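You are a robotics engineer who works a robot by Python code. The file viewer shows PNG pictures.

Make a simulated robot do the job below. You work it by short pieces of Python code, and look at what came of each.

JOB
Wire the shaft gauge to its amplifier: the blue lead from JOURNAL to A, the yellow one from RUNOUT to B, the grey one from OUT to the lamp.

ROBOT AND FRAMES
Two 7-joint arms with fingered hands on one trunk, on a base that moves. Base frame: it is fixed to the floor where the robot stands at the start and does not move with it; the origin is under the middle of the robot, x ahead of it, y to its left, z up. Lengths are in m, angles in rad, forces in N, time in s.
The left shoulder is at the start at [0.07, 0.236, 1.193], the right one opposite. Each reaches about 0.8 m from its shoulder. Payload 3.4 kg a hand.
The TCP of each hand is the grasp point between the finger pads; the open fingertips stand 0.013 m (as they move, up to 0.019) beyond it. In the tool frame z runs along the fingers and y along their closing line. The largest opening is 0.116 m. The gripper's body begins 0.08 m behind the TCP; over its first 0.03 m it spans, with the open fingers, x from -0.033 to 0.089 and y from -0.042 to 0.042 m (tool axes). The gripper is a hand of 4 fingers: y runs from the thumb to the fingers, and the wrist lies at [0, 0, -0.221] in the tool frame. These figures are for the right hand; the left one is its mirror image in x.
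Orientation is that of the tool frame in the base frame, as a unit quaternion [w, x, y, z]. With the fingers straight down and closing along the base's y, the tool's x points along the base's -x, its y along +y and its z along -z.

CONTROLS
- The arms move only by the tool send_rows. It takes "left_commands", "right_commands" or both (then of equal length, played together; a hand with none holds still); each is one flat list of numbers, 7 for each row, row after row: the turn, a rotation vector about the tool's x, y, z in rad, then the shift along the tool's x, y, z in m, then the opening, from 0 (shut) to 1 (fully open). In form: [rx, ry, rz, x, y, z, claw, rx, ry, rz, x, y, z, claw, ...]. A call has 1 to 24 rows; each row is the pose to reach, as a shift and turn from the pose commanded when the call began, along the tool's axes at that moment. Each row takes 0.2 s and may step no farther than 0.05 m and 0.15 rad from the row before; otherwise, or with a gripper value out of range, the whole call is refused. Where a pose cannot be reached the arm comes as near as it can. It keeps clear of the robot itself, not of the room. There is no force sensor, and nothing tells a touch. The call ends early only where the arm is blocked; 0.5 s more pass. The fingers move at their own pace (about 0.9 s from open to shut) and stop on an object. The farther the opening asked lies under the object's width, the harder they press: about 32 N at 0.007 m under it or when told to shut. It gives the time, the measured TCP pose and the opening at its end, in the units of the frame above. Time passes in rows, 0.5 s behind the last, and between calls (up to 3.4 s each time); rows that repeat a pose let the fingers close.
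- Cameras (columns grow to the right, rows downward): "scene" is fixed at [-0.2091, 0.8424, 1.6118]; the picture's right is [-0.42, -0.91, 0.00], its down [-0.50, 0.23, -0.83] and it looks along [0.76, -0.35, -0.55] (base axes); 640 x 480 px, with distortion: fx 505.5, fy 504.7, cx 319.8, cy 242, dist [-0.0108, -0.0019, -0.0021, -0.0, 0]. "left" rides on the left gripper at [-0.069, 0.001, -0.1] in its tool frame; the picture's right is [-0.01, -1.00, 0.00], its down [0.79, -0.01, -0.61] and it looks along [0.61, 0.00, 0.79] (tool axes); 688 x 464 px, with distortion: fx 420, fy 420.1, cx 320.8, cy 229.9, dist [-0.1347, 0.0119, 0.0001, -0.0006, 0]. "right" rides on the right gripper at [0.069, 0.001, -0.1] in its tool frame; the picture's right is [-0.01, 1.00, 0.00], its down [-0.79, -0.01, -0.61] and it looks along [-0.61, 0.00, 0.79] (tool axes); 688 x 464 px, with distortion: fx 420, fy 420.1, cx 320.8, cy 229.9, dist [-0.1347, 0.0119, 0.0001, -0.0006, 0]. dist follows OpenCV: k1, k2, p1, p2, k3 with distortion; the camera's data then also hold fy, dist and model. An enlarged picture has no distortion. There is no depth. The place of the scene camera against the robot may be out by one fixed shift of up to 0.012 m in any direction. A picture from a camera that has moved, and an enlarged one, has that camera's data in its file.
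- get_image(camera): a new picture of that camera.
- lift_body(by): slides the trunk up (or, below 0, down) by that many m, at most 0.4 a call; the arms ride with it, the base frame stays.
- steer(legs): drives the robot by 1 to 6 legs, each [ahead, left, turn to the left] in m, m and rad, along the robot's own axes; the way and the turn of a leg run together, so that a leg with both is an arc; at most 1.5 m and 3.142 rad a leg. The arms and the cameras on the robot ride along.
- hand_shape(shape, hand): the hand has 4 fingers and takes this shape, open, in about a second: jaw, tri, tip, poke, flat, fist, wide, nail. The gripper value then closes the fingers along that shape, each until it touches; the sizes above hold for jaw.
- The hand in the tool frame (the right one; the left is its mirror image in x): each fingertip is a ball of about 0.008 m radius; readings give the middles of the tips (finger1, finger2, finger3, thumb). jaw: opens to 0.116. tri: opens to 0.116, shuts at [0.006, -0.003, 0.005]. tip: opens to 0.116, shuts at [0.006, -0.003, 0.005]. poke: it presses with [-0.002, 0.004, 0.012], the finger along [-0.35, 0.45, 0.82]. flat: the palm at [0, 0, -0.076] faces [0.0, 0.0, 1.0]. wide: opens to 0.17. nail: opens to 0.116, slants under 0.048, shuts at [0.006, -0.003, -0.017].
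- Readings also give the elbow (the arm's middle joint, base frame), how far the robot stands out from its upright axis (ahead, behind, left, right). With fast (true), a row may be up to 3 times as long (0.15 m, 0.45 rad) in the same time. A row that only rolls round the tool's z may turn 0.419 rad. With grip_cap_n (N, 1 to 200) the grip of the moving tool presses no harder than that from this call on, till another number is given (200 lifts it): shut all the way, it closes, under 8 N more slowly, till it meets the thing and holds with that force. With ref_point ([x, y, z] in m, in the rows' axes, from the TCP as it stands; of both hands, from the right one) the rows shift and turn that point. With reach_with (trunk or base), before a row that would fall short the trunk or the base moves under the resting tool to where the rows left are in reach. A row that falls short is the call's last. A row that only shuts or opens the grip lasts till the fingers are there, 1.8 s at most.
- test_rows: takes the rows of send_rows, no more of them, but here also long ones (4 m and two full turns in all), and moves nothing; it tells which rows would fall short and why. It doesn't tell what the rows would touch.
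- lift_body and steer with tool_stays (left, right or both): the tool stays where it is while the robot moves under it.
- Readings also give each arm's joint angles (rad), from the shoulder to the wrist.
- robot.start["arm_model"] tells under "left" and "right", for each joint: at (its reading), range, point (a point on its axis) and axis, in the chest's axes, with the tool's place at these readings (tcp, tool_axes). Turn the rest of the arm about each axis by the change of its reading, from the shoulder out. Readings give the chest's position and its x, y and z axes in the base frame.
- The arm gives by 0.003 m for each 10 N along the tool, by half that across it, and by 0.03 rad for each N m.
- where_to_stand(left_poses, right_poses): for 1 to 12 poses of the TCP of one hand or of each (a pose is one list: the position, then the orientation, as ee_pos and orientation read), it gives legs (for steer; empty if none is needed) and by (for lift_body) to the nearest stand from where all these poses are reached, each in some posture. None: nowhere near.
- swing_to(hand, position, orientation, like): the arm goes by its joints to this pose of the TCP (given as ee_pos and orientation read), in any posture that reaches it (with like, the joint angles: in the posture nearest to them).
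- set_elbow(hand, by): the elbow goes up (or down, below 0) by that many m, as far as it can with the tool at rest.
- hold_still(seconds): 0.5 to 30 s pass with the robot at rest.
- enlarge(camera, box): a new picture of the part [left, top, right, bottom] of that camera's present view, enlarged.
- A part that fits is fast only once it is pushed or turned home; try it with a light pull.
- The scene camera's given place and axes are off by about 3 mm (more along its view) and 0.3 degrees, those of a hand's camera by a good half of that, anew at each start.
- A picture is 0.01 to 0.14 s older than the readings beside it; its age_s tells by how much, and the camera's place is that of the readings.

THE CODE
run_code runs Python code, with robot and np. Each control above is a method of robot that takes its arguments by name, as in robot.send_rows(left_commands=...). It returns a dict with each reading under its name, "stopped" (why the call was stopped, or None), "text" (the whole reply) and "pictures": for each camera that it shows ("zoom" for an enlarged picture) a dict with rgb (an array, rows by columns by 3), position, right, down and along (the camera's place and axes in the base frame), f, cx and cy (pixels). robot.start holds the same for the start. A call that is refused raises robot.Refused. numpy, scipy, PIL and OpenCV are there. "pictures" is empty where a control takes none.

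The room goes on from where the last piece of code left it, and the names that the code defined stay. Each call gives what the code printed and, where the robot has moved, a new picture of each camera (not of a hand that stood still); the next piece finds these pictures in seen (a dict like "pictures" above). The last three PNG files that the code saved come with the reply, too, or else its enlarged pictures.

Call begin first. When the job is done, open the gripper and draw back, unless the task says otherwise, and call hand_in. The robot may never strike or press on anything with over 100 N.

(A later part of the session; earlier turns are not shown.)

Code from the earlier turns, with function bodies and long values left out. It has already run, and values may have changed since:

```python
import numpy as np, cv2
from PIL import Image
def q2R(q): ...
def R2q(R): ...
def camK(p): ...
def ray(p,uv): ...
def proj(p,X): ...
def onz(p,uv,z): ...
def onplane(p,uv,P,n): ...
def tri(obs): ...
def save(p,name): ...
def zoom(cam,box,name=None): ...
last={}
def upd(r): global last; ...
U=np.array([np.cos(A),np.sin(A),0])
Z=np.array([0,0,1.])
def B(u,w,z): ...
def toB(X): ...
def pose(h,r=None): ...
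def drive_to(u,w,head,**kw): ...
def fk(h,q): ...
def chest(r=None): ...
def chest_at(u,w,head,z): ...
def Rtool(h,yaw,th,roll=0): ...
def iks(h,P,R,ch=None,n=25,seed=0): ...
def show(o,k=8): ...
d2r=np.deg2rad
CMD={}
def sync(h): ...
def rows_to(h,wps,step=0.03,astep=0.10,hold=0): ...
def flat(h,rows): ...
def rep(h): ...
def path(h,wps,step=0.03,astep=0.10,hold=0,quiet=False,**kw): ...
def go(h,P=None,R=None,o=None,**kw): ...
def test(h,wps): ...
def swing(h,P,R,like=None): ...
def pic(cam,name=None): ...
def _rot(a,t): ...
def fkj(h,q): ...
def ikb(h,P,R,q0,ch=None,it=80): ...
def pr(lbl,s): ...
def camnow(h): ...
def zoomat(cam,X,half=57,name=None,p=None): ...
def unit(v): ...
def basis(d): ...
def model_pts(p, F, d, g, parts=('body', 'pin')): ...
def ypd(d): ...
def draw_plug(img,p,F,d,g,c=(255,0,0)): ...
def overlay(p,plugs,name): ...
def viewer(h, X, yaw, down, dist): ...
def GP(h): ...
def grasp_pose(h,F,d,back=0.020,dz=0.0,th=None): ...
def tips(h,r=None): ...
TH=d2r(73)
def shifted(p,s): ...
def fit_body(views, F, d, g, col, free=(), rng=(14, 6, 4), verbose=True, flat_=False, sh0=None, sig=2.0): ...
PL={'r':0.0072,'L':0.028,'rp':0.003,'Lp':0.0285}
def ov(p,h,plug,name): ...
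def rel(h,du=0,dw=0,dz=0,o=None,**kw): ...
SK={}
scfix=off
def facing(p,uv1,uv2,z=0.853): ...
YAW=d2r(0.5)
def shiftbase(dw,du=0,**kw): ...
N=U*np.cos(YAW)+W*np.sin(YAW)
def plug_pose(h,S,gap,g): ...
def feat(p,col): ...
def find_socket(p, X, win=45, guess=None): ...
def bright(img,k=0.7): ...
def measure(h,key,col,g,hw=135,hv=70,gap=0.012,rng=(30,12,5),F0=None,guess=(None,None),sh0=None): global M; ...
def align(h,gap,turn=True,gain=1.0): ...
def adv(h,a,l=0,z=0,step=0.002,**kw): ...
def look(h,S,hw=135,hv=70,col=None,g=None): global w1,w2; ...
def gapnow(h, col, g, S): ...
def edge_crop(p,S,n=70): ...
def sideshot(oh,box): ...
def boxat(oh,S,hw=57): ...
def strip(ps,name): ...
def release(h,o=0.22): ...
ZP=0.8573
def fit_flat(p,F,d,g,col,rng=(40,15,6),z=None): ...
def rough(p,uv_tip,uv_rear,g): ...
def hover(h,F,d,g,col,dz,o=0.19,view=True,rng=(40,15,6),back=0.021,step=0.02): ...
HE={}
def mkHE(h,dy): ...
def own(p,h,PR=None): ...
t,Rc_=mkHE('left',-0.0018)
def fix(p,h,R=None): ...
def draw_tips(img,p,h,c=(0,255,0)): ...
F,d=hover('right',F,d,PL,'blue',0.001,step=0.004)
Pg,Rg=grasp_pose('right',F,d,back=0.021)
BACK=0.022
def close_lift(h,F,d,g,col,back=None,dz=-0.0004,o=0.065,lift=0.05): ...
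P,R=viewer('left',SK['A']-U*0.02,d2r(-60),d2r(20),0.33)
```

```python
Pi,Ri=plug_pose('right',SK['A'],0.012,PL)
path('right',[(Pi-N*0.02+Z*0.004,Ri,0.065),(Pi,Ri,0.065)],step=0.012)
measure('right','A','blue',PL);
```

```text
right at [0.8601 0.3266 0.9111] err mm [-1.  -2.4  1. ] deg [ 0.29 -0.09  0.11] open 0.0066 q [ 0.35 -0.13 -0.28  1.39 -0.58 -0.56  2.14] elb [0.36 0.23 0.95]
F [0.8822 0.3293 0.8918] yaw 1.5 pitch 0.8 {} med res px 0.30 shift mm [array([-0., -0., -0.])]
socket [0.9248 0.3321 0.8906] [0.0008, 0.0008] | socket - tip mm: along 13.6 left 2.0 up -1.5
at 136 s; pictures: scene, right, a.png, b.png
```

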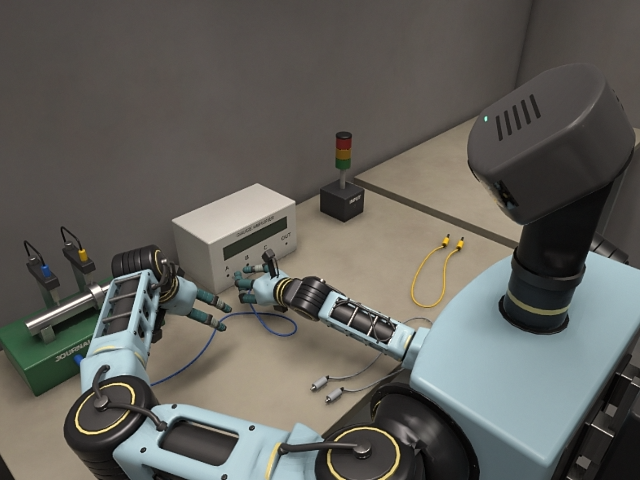

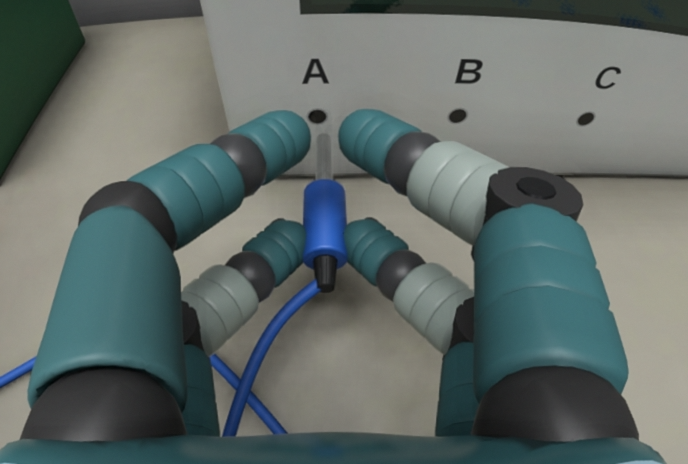

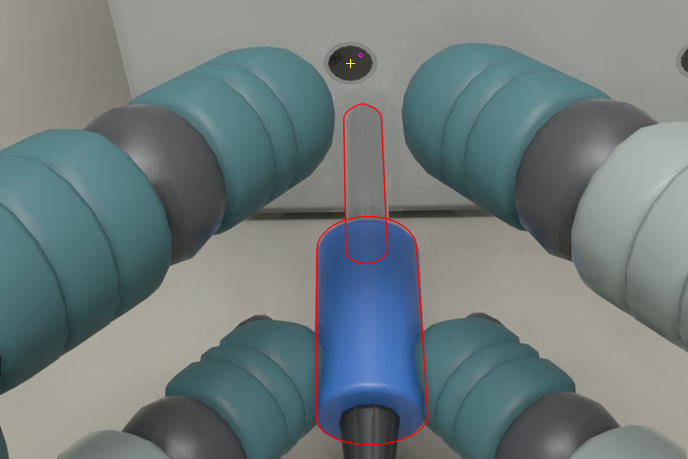

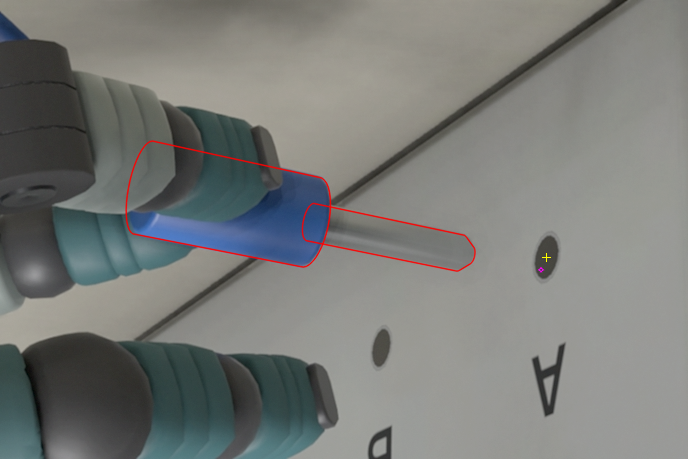

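```python
SK['A']=M['S'].copy()
align('right',0.0045)
measure('right','A','blue',PL);
```

```text
right at [0.8708 0.3309 0.909 ] err mm [ 0.4 -1.  -0.3] deg [ 0.12 -0.1   0.14] open 0.0066 q [ 0.39 -0.16 -0.26  1.32 -0.61 -0.56  2.16] elb [0.37 0.24 0.96]
F [0.8918 0.3317 0.89  ] yaw 0.1 pitch -0.2 {} med res px 0.51 shift mm [array([-0., -0., -0.])]
socket [0.9253 0.3318 0.8901] [0.0008, 0.0008] | socket - tip mm: along 4.5 left -0.0 up 0.2
at 137 s; pictures: scene, right, a.png, b.png
```

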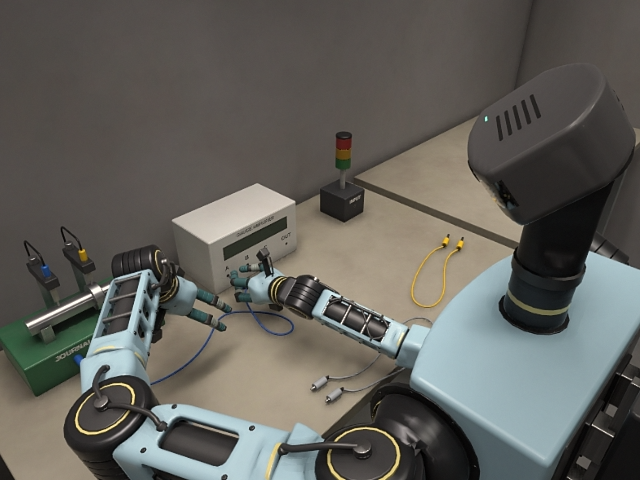

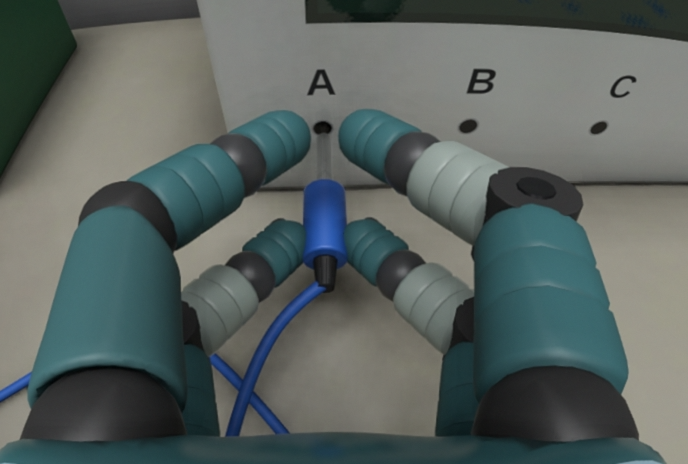

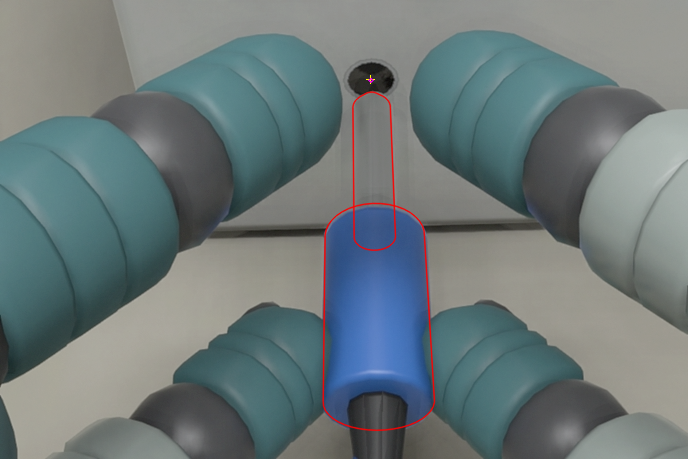

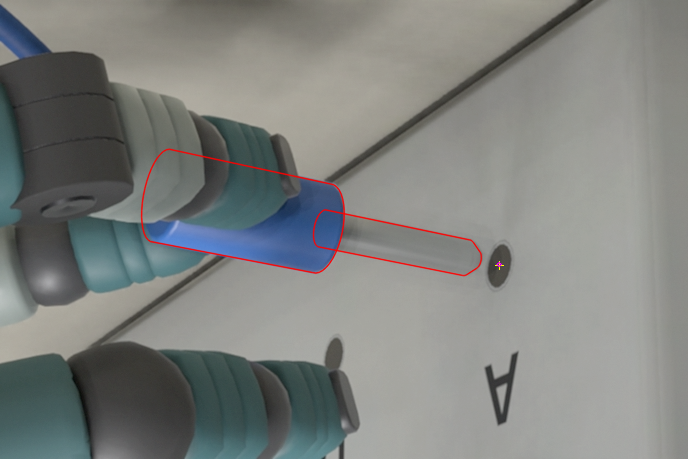

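```python
SKm=M['S'].copy(); Phome=CMD['right'][0]+N*((M['S']-M['F'])@N)
adv('right',0.010); adv('right',0.014)
look('right',SKm); print('to home',(Phome-CMD['right'][0])@N)
```

```text
right at [0.8812 0.3307 0.9076] err mm [ 0.8 -1.3 -1.7] deg [ 0.21 -0.11  0.21] open 0.0066 q [ 0.43 -0.17 -0.24  1.26 -0.62 -0.54  2.17] elb [0.38 0.24 0.96]
right at [0.8917 0.3314 0.9097] err mm [-2.6 -0.7  0.4] deg [ 0.13 -0.    0.15] open 0.0067 q [ 0.48 -0.18 -0.23  1.18 -0.63 -0.52  2.18] elb [0.39 0.24 0.97]
[[0.019, 0.0113, 0.0051], [-0.019, 0.0122, 0.0053], [-0.0185, -0.0125, 0.0049], [0.018, -0.0122, 0.0052]]
to home 0.00947384714617691
at 140 s; pictures: scene, right, a.png, b.png
```

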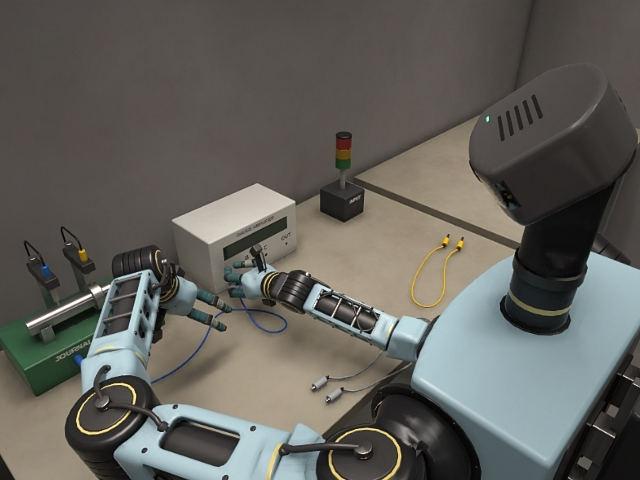

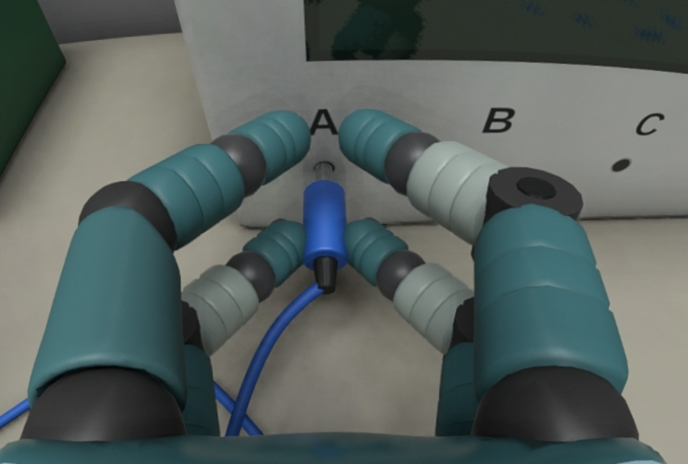

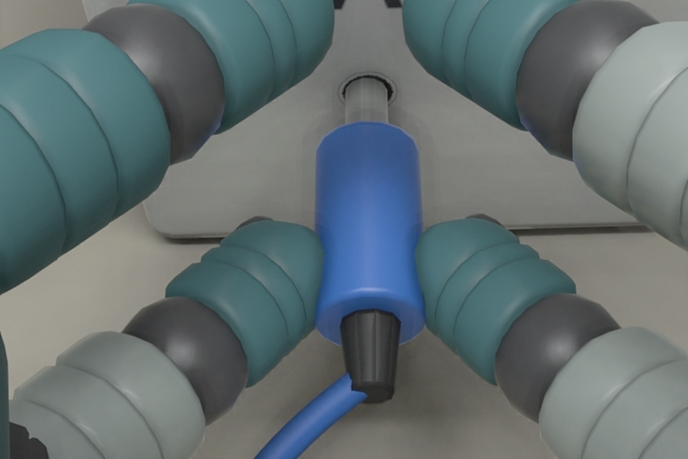

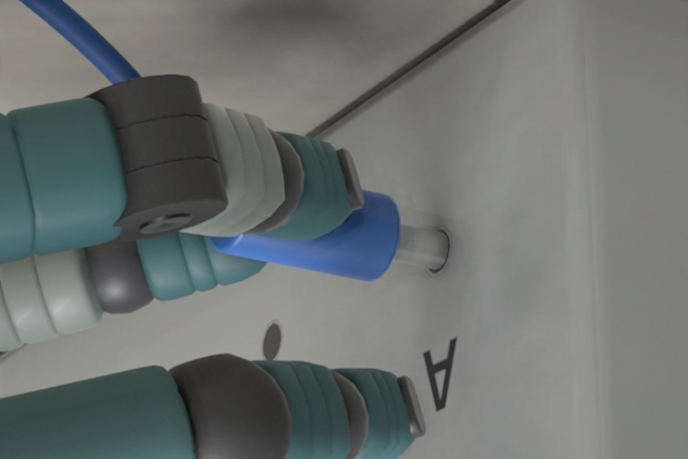

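```python
def strip(ps,name):
    ims=[bright(p['rgb'])[60:400,172:516] for p in ps]
    while len(ims)%2: ims.append(ims[-1]*0)
    Image.fromarray(np.vstack([np.hstack(ims[i:i+2]) for i in range(0,len(ims),2)])).save(name)
bx=boxat('left',SKm); ps=[]
for a in [0.009,0.003,0.002,0.002]:
    adv('right',a,step=0.0015); ps.append(zoom('left',bx))
strip(ps,'a.png'); print(last['right_fingertips'])
```

```text
right at [0.899  0.3316 0.9084] err mm [-4.4 -0.6 -0.9] deg [0.07 0.26 0.5 ] open 0.0067 q [ 0.52 -0.17 -0.24  1.13 -0.64 -0.51  2.22] elb [0.4  0.24 0.97]
right at [0.902  0.3311 0.9077] err mm [-4.3 -1.  -1.6] deg [0.15 0.32 0.39] open 0.0067 q [ 0.53 -0.18 -0.23  1.11 -0.64 -0.51  2.22] elb [0.4  0.24 0.98]
right at [0.9052 0.3305 0.9073] err mm [-3.2 -1.7 -2. ] deg [0.07 0.26 0.5 ] open 0.0068 q [ 0.54 -0.18 -0.23  1.1  -0.64 -0.5   2.22] elb [0.4  0.24 0.98]
right at [0.9056 0.3305 0.9073] err mm [-4.7 -1.7 -2. ] deg [0.14 0.25 0.41] open 0.0081 q [ 0.55 -0.18 -0.23  1.09 -0.65 -0.49  2.23] elb [0.4  0.24 0.98]
[[0.019, 0.0113, 0.0051], [-0.019, 0.0122, 0.0053], [-0.0185, -0.0125, 0.0049], [0.019, -0.0111, 0.0038]]
at 144 s; pictures: scene, right, a.png
```

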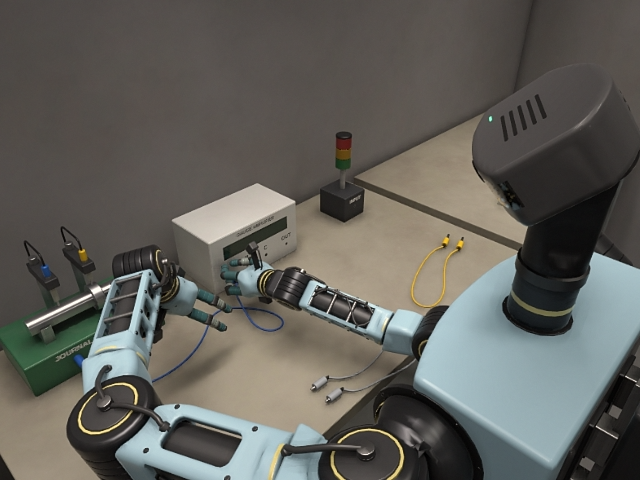

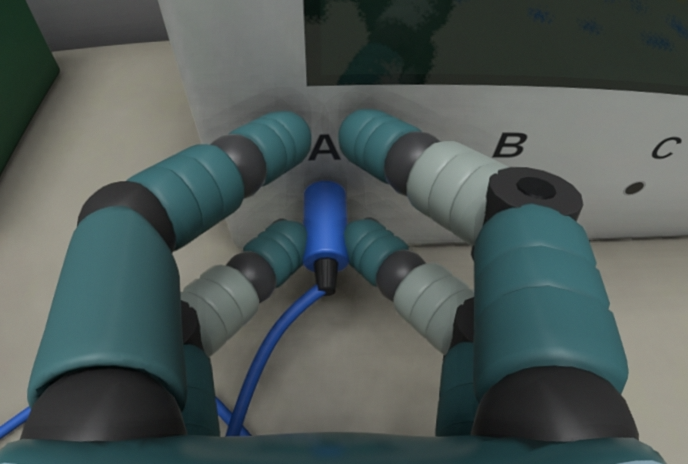

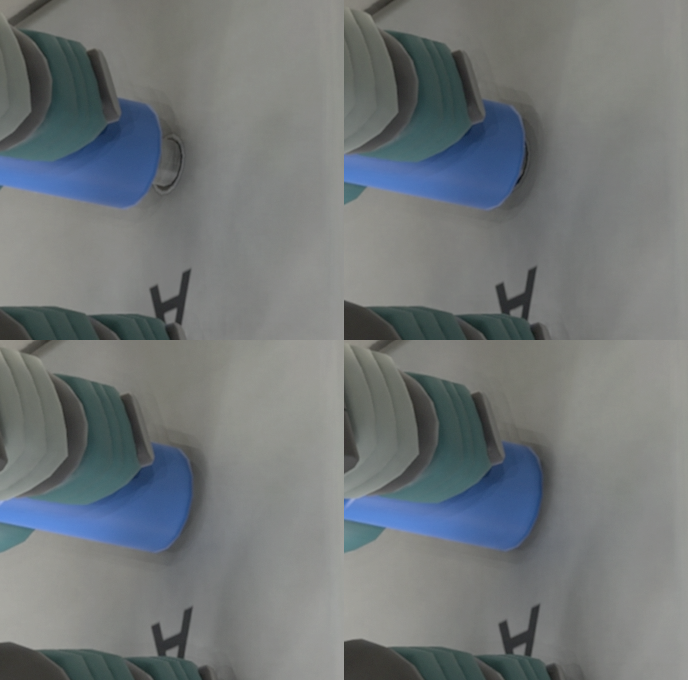

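```python
ps=[zoom('left',bx)]
adv('right',0.0015,step=0.001); ps.append(zoom('left',bx))
adv('right',-0.0085,step=0.002); ps.append(zoom('left',bx))
adv('right',0.003,step=0.002); ps.append(zoom('left',bx))
strip(ps,'a.png')
```

```text
right at [0.9044 0.3306 0.9094] err mm [-7.5 -1.7  0.1] deg [0.11 0.09 0.41] open 0.0089 q [ 0.55 -0.18 -0.23  1.08 -0.65 -0.49  2.23] elb [0.4  0.24 0.98]
right at [0.9033 0.3294 0.9081] err mm [-0.1 -2.8 -1.2] deg [0.04 0.01 0.09] open 0.0056 q [ 0.52 -0.18 -0.23  1.12 -0.66 -0.5   2.22] elb [0.4  0.24 0.98]
right at [0.9037 0.3295 0.9082] err mm [-2.6 -2.7 -1.1] deg [0.07 0.17 0.08] open 0.0078 q [ 0.53 -0.18 -0.22  1.1  -0.66 -0.5   2.23] elb [0.4  0.24 0.98]
at 147 s; pictures: scene, a.png
```

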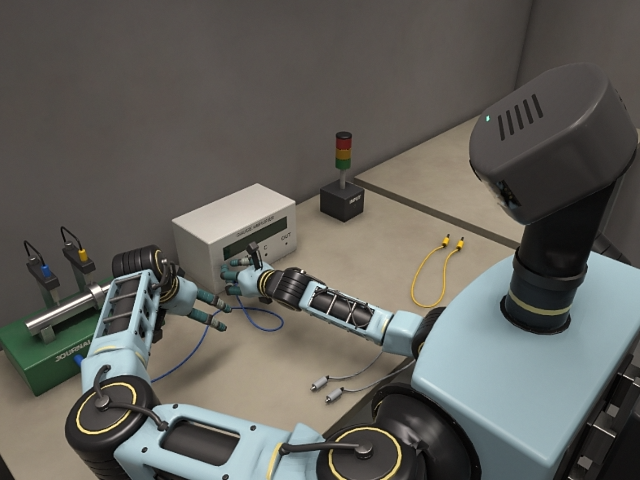

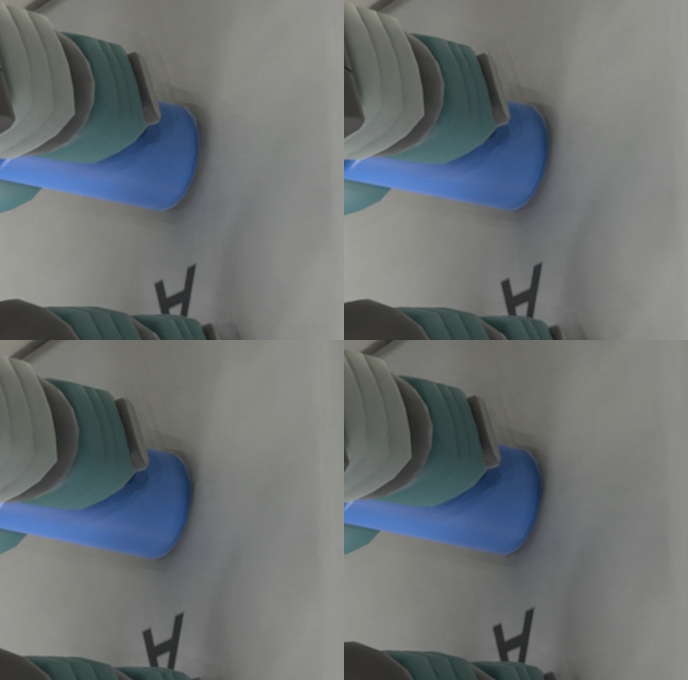

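```python
ps=[]
adv('right',0.006,-0.0007,-0.0004,step=0.002); ps.append(zoom('left',bx))
adv('right',-0.0065,step=0.002); ps.append(zoom('left',bx))
release('right'); go('right',o=0.6,quiet=True)
ps.append(zoom('left',bx))
strip(ps,'a.png'); zoom('left',bx,'b.png');
```

```text
right at [0.9053 0.3304 0.9074] err mm [-7.1 -1.1 -1.5] deg [-0.28 -0.09  0.3 ] open 0.0095 q [ 0.55 -0.18 -0.22  1.08 -0.66 -0.48  2.23] elb [0.4  0.25 0.98]
right at [0.9044 0.3311 0.9088] err mm [-1.4 -0.4 -0.1] deg [-0.17 -0.37  0.26] open 0.0066 q [ 0.53 -0.18 -0.22  1.1  -0.66 -0.49  2.22] elb [0.4  0.24 0.98]
right at [0.8357 0.3294 0.9785] err mm [-0.1 -1.4 -0.4] deg [0.07 0.17 0.08] open 0.0243 q [ 0.32 -0.14 -0.32  1.66 -0.49 -0.82  2.01] elb [0.35 0.24 0.95]
at 154 s; pictures: scene, right, a.png, b.png
```

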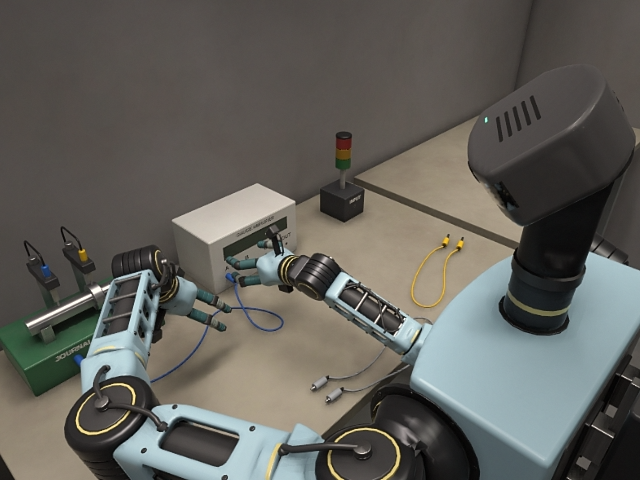

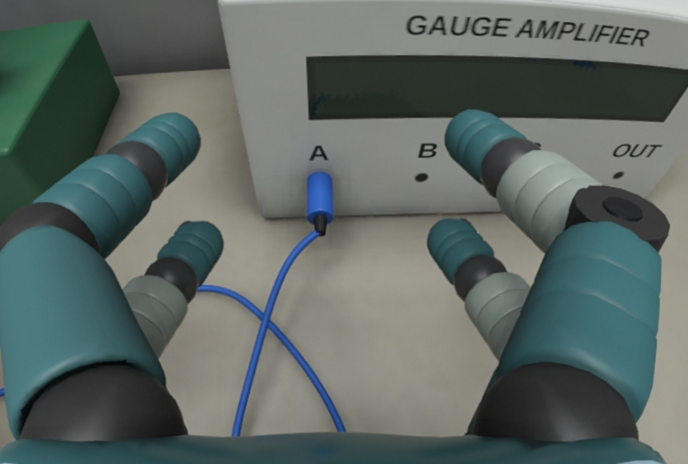

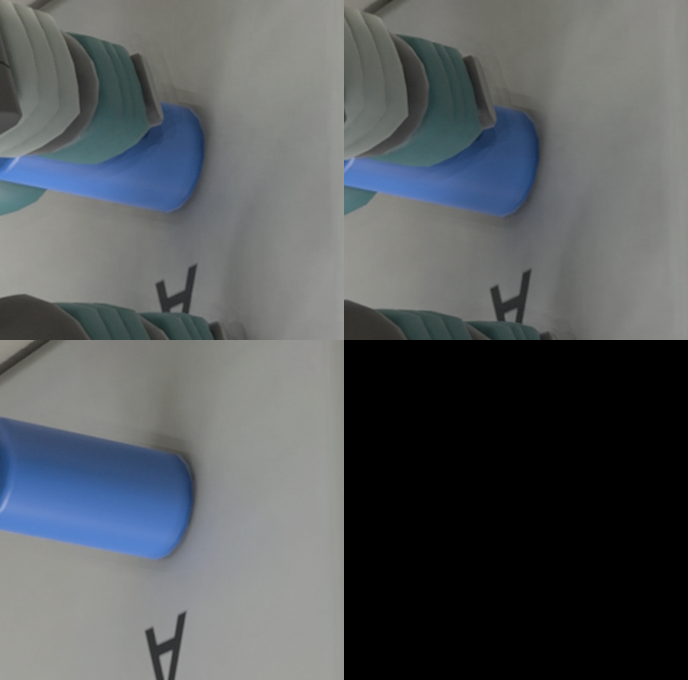

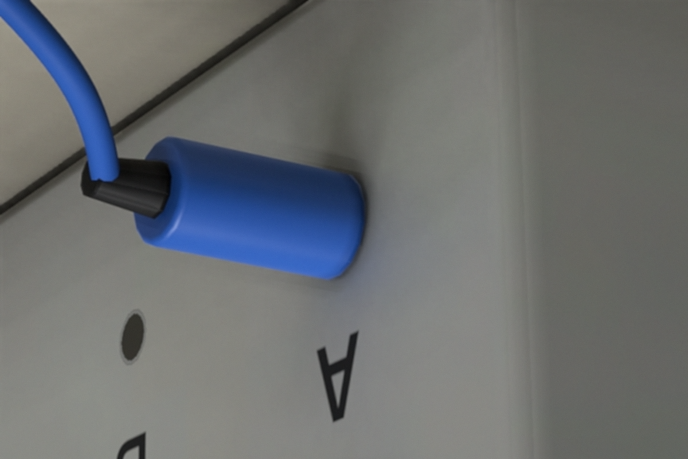

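```python
P,R=CMD['left']
path('left',[(P+B(-0.05,0,0.08),R,1.0),(B(.62,.64,1.12),Rtool('right',d2r(-65),d2r(30)),1.0)])
path('right',[(B(.78,.33,1.02),Rtool('right',d2r(25),TH),1.0),(B(.68,.30,1.08),Rtool('right',d2r(60),d2r(62)),1.0)],step=0.02,astep=0.08)
sc=shifted(pic('scene'),scfix)
for k,uv in {'stand L':(505,206),'stand R':(545,184),'stand2':(520,167),'stand2b':(560,153),'table end':(521,253),'table end back':(352,180),'t2':(527,247),'y1tip':(449,235),'y1r':(443,247),'y2tip':(463,238),'y2r':(457,251),'yloop':(425,306)}.items(): print(k,toB(onz(sc,uv,0.852)))
ch=chest_at(.167,-.22,0,1.19)
for q0 in [[0.87,0.23,-0.92,0.75,2.11,-1.38,-0.18],[0.87,0.23,-0.92,0.75,-1.0,1.38,-2.0]]:
    pr('left pick',ikb('left',B(.675,-.2,.877),Rtool('left',d2r(-68),TH),q0,ch))
P,R=viewer('right',B(.68,-.22,.857),d2r(70),d2r(30),0.36); print(toB(P))
pr('right view',ikb('right',P,R,[1.3,0.8,-1.3,1.5,-1.5,1.1,0.9],ch))
```

```text
left at [0.6203 0.6389 1.1195] err mm [ 0.3 -1.1 -0.5] deg [ 0.2   0.09 -0.06] open 0.1159 q [ 1.54  1.24 -1.14  1.99 -1.24  1.44  1.22] elb [0.35 0.91 1.2 ]
right at [0.6792 0.2995 1.0814] err mm [-0.8 -0.5  1.4] deg [ 0.06 -0.32 -0.02] open 0.1155 q [ 0.44  0.73 -0.18  2.08  1.42 -1.2   1.17] elb [0.35 0.01 1.02]
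stand L [ 0.6401 -0.5049  0.852 ]
stand R [ 0.6156 -0.735   0.852 ]
stand2 [ 0.7358 -0.8014  0.852 ]
stand2b [ 0.6846 -1.0214  0.852 ]
table end [ 0.4883 -0.2996  0.852 ]
table end back [ 1.0936 -0.3111  0.852 ]
t2 [ 0.4897 -0.3378  0.852 ]
y1tip [ 0.6737 -0.2428  0.852 ]
y1r [ 0.6527 -0.1798  0.852 ]
y2tip [ 0.6375 -0.2566  0.852 ]
y2r [ 0.6154 -0.1895  0.852 ]
yloop [0.5485 0.0567 0.852 ]
left pick err0.000 m0.89 [ 0.36  0.61 -0.72  1.62  1.81 -0.62  0.35] elb [0.34 0.15 0.98]
left pick err0.000 m0.24 [ 0.29  0.53 -0.6   1.62 -1.45  0.7  -2.76] elb [0.33 0.14 0.96]
[ 0.6091 -0.4177  0.9707]
right view err0.000 m0.46 [ 1.34  1.2  -1.36  2.05 -1.5   1.25  1.17] elb [ 0.36 -0.7   1.17]
at 161 s; pictures: scene, right, left
```

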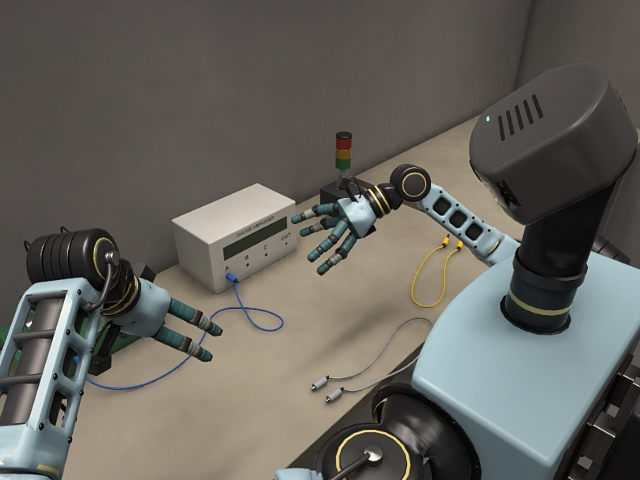

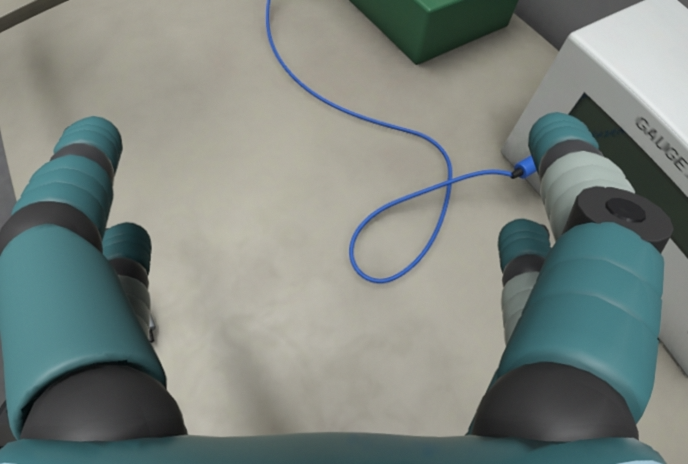

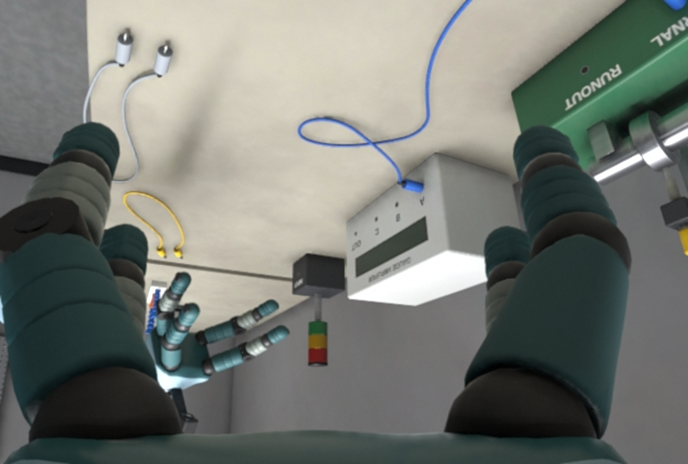

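```python
Rv=Rtool('left',d2r(70),d2r(25))
P=B(.62,.17,1.14)
s=ikb('right',P,Rv,[1.34,1.2,-1.36,2.05,-1.5,1.25,1.17]); pr('r',s)
swing('right',P,Rv,s[2])
P=B(.68,.56,1.08); R=Rtool('left',d2r(-68),d2r(62))
s=ikb('left',P,R,[0.6,0.7,-0.8,1.7,1.8,-0.7,0.6]); pr('l',s)
swing('left',P,R,s[2])
```

```text
r err0.000 m0.44 [ 1.83  1.26 -1.4   1.86 -1.14  1.57  1.04] elb [ 0.35 -0.07  1.23]
right at [0.62   0.1703 1.1399] err mm [ 0.   0.3 -0.1] deg [0.27 0.26 0.05] open 0.1155 q [ 1.69  1.27 -1.25  1.87 -1.17  1.59  1.05] elb [ 0.35 -0.07  1.22]
l err0.000 m0.60 [ 0.7   1.03 -0.57  1.91  1.86 -0.98  0.9 ] elb [0.35 0.89 1.1 ]
left at [0.6803 0.5602 1.0806] err mm [0.3 0.2 0.6] deg [-0.16  0.11  0.02] open 0.1159 q [ 0.81  1.1  -0.71  1.92  1.94 -0.9   0.87] elb [0.35 0.9  1.12]
at 169 s; pictures: scene, right, left
```

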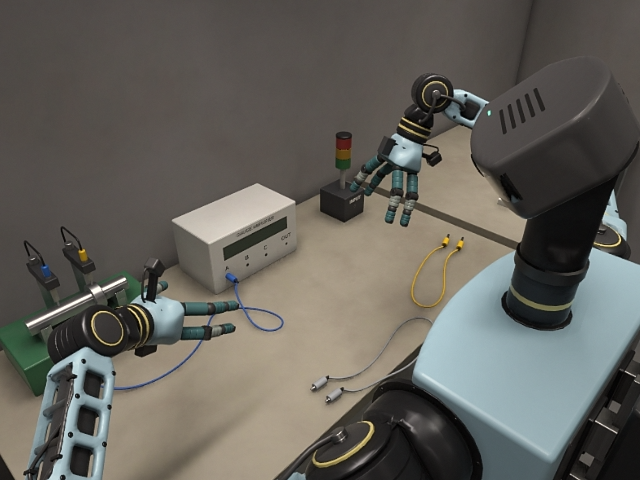

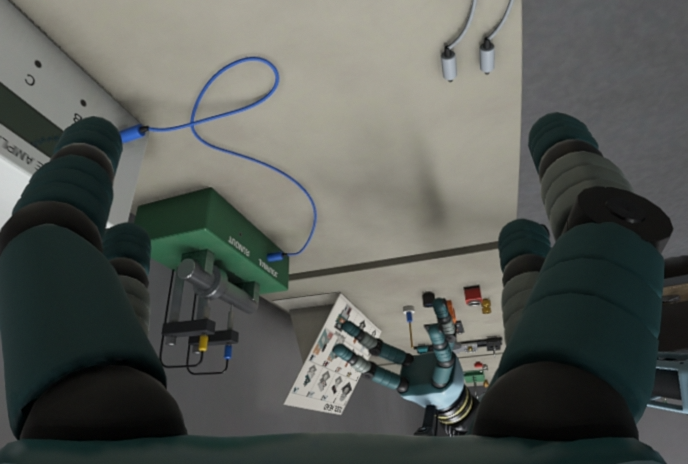

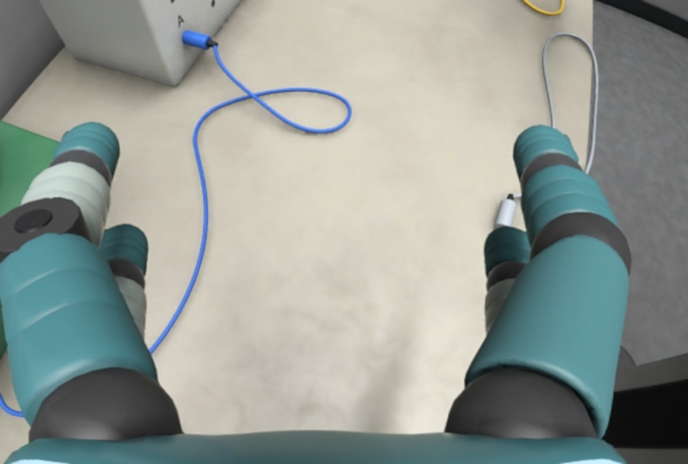

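```python
r=drive_to(0.165,-0.19,0.010); sync('left'); sync('right'); rep('right'); rep('left')
F=B(.664,-.215,ZP); d=unit(B(0.33,-0.94,0))
Pg,Rg=grasp_pose('left',F,d,dz=0.10); go('left',Pg,Rg,o=0.6,astep=0.08)
```

```text
robot at [ 0.1688 -0.1832] 0.020000000000000018
right at [ 0.6235 -0.4281  1.14  ] err mm [0. 0. 0.] deg [0. 0. 0.] open 0.1155 q [ 1.69  1.27 -1.25  1.88 -1.17  1.59  1.05] elb [ 0.35 -0.67  1.22]
left at [ 0.6782 -0.036   1.0808] err mm [0. 0. 0.] deg [0. 0. 0.] open 0.1159 q [ 0.8   1.11 -0.71  1.92  1.95 -0.9   0.87] elb [0.34 0.29 1.12]
left at [ 0.6579 -0.2007  0.9759] err mm [ 0.1 -3.4 -0.9] deg [ 0.31 -0.03  0.12] open 0.0695 q [ 0.64  0.72 -0.96  1.87  1.64 -0.52  0.81] elb [0.38 0.22 1.03]
at 175 s; pictures: scene, right, left
```

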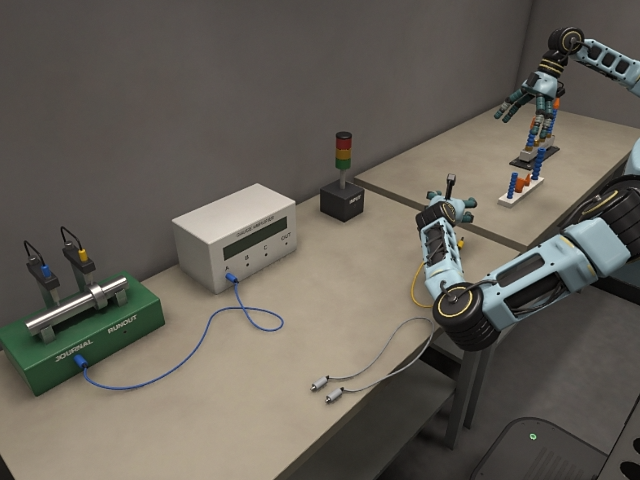

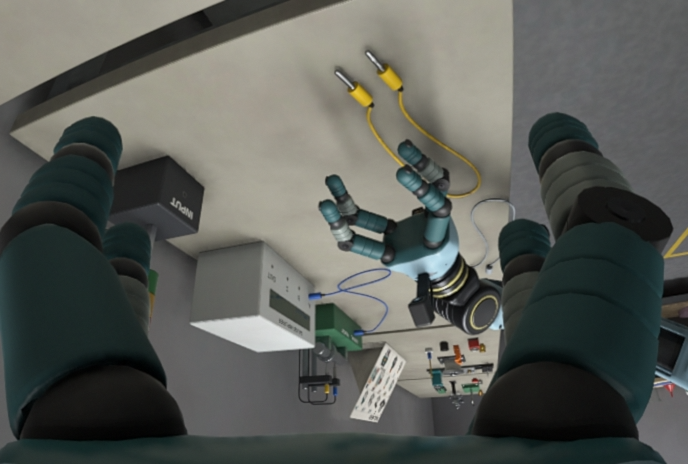

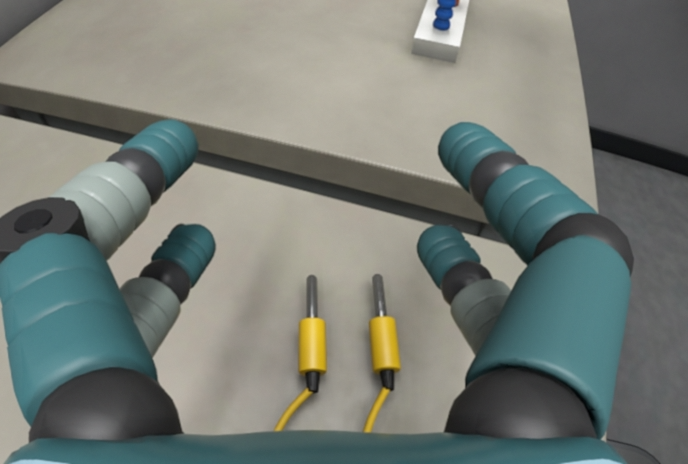

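```python
F,d=rough(own(seen['left'],'left'),(312,276),(313,392),PL); print(toB(F),ypd(d))
P,R=viewer('right',F,d2r(85),d2r(30),0.33); print(toB(P))
go('right',P,R,astep=0.08)
F,d=hover('left',F,d,PL,'yellow',0.035)
```

```text
len 0.06686786067216784
[ 0.6658 -0.2127  0.8573] (np.float64(-69.39902668808435), np.float64(0.0))
[ 0.6507 -0.3961  0.956 ]
right at [ 0.6504 -0.3972  0.9577] err mm [-0.3 -1.1  1.7] deg [ 0.06 -0.08 -0.21] open 0.1155 q [ 1.38  1.13 -1.45  1.8  -1.38  1.27  0.72] elb [ 0.39 -0.65  1.18]
left at [ 0.6601 -0.1966  0.9102] err mm [ 1.3 -2.4 -1.6] deg [ 0.13  0.18 -0.11] open 0.0227 q [ 0.5   0.65 -0.93  1.72  1.75 -0.5   0.53] elb [0.36 0.2  1.  ]
free-depth z 0.8589 F [ 0.6652 -0.2136  0.8573] yaw -69.5
at 179 s; pictures: scene, right, left, a.png, b.png
```

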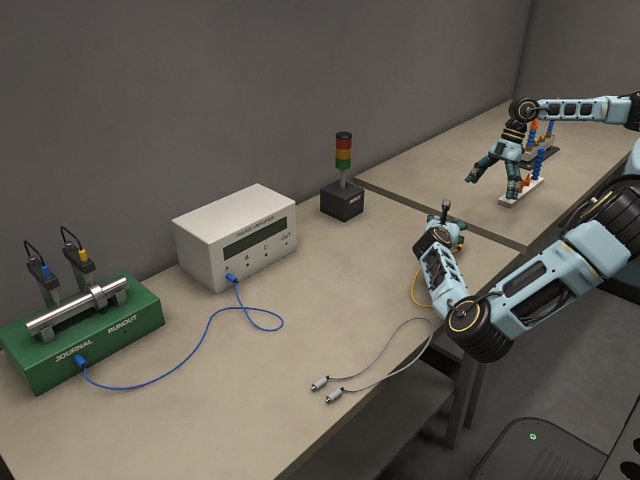

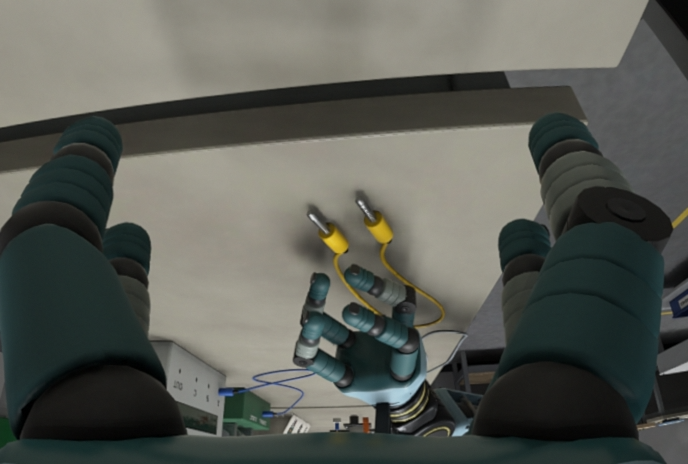

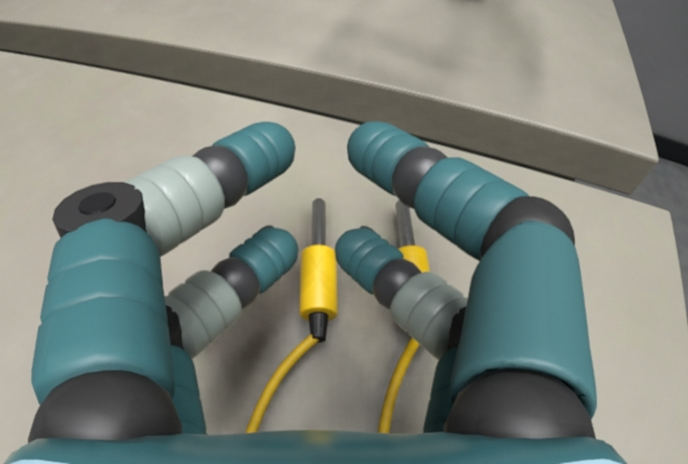

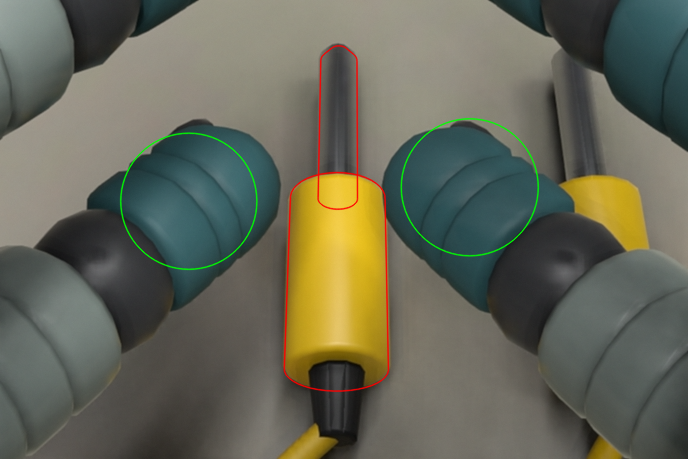

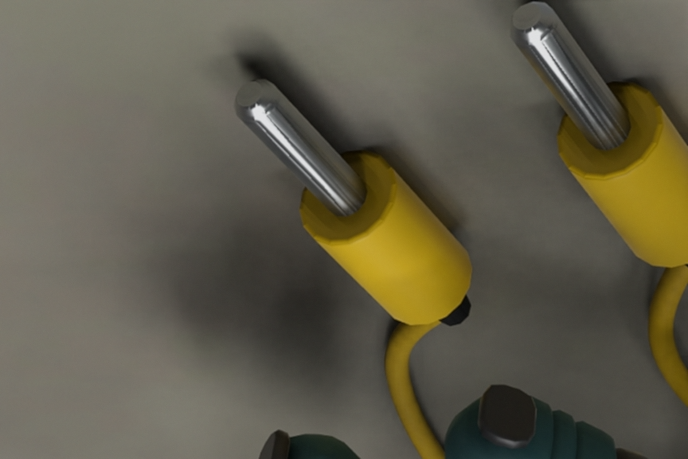

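```python
print(last['left_fingertips'],last['left_opening'])
r=upd(robot.hold_still(seconds=0.5)); print(r['left_fingertips'],r['left_opening'])
pic('left','a.png')
go('left',o=0.3); print(last['left_fingertips'])
pic('left','b.png')
go('left',o=0.21); print(last['left_fingertips'])
```

```text
[[-0.0187, 0.0175, 0.0042], [0.0201, 0.0167, 0.0044], [0.018, -0.0162, 0.0048], [-0.0187, -0.0184, 0.0027]] 0.0227
[[-0.0191, 0.019, 0.0053], [0.0193, 0.02, 0.0051], [0.0182, -0.0193, 0.0035], [-0.0193, -0.0194, 0.0044]] 0.0219
left at [ 0.6603 -0.1964  0.9104] err mm [ 1.5 -2.1 -1.4] deg [ 0.18  0.13 -0.19] open 0.0336 q [ 0.5   0.65 -0.93  1.72  1.74 -0.5   0.53] elb [0.36 0.2  1.  ]
[[-0.0193, 0.0257, 0.0053], [0.0192, 0.0254, 0.0044], [0.019, -0.0251, 0.0037], [-0.0193, -0.0252, 0.0054]]
left at [ 0.6603 -0.1965  0.9103] err mm [ 1.4 -2.2 -1.5] deg [ 0.18  0.13 -0.19] open 0.0244 q [ 0.5   0.65 -0.93  1.72  1.74 -0.5   0.53] elb [0.36 0.2  1.  ]
[[-0.0189, 0.0205, 0.0052], [0.0192, 0.0198, 0.0055], [0.0193, -0.0201, 0.0037], [-0.0183, -0.0196, 0.0053]]
at 181 s; pictures: scene, a.png, b.png
```

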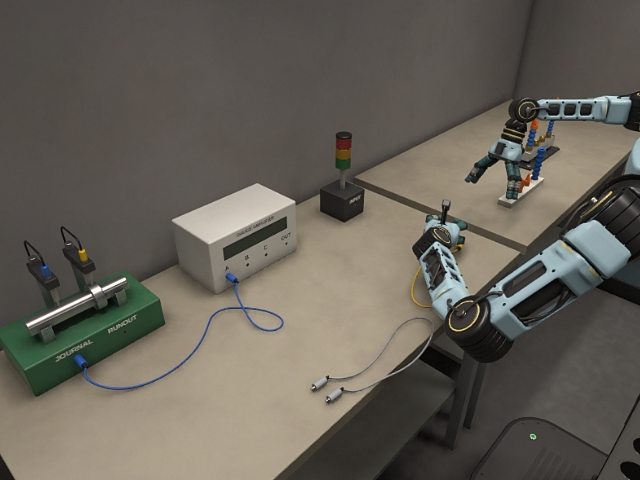

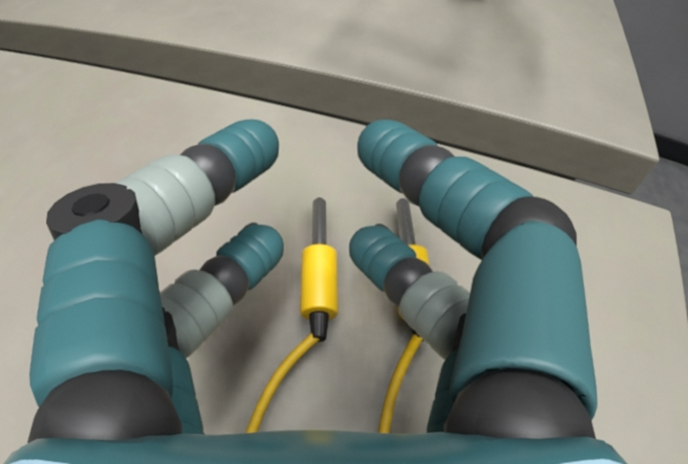

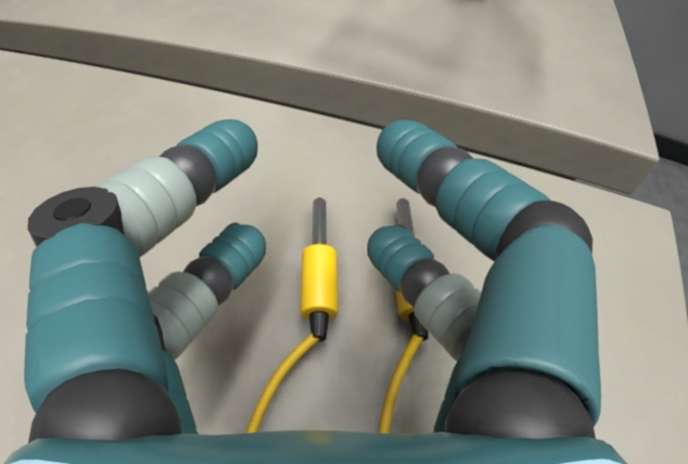

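```python
go('left',o=0.18,hold=3,quiet=True)
F,d=hover('left',F,d,PL,'yellow',0.016,o=0.18,step=0.008,back=BACK)
F,d=hover('left',F,d,PL,'yellow',0.0025,o=0.18,step=0.004,back=BACK)
Pg,Rg=grasp_pose('left',F,d,back=BACK); print('left to go',toB(Pg-CMD['left'][0])*1e3)
```

```text
left at [ 0.6579 -0.1947  0.8919] err mm [-0.  -0.6 -0.9] deg [ 0.02  0.06 -0.07] open 0.0206 q [ 0.46  0.62 -0.92  1.68  1.78 -0.5   0.45] elb [0.35 0.2  1.  ]
free-depth z 0.8580 F [ 0.6663 -0.2122  0.8573] yaw -69.4
left at [ 0.6594 -0.1945  0.8786] err mm [ 0.4 -1.8 -0.7] deg [ 0.07  0.11 -0.07] open 0.0206 q [ 0.44  0.6  -0.9   1.64  1.8  -0.51  0.38] elb [0.35 0.19 0.99]
free-depth z 0.8572 F [ 0.6664 -0.2121  0.8573] yaw -69.2
left to go [ 0.0735 -0.0138 -2.5   ]
at 184 s; pictures: scene, left, a.png, b.png
```

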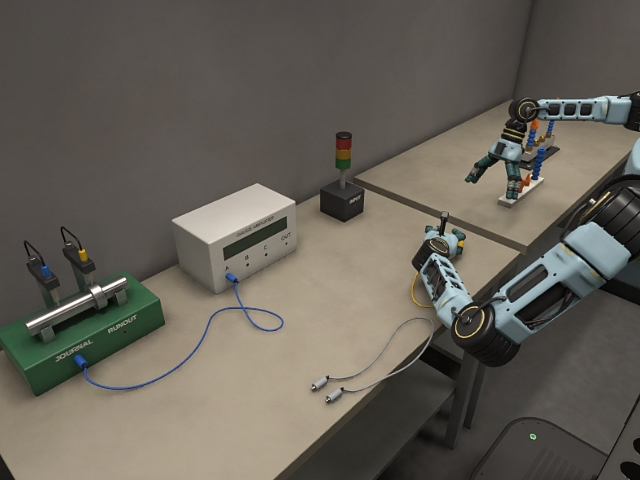

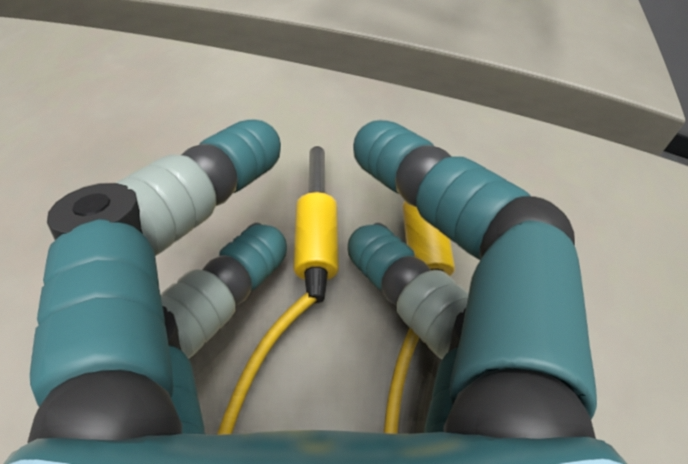

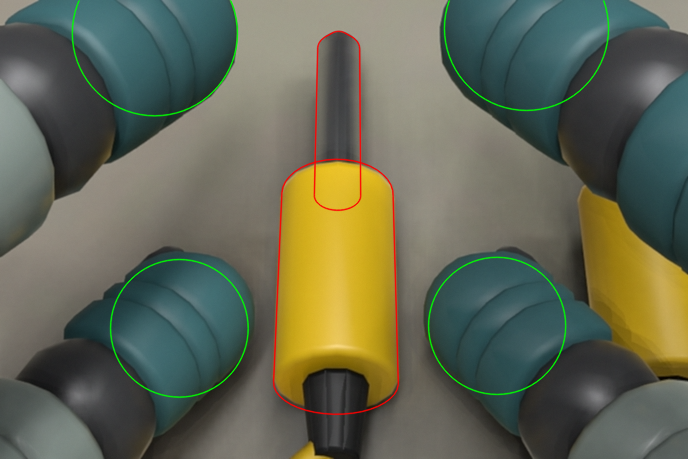

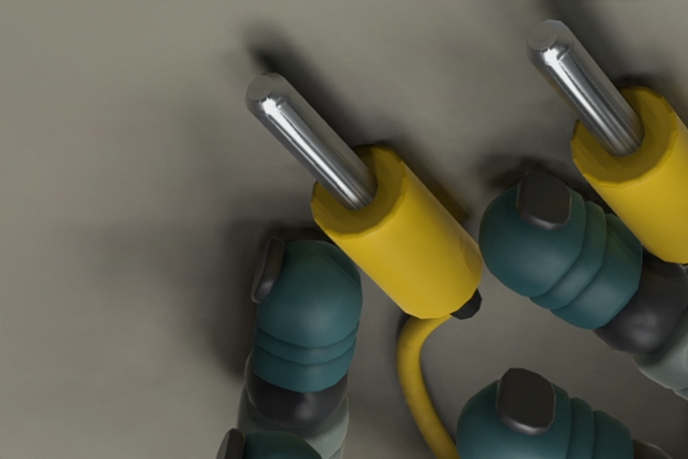

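```python
close_lift('left',F,d,PL,'yellow',back=0.0228,dz=0.0,lift=0.06)
```

```text
left at [ 0.6599 -0.1935  0.877 ] err mm [ 1.1 -1.5  0.2] deg [ 0.07  0.11 -0.24] open 0.0213 q [ 0.43  0.59 -0.89  1.63  1.81 -0.52  0.36] elb [0.35 0.19 0.99]
left at [ 0.6598 -0.1921  0.8765] err mm [ 1.  -0.1 -0.3] deg [ 0.18  0.13 -0.35] open 0.0097 q [ 0.43  0.59 -0.89  1.63  1.81 -0.52  0.36] elb [0.35 0.19 0.99]
left at [ 0.6598 -0.1916  0.9355] err mm [ 1.   0.4 -1.3] deg [ 0.18  0.13 -0.35] open 0.0083 q [ 0.56  0.7  -0.95  1.8   1.7  -0.49  0.65] elb [0.36 0.22 1.02]
[[-0.0185, 0.011, 0.0042], [0.0189, 0.0123, 0.0053], [0.019, -0.0125, 0.005], [-0.0185, -0.0114, 0.0048]]
at 191 s; pictures: scene, left, a.png, b.png
```

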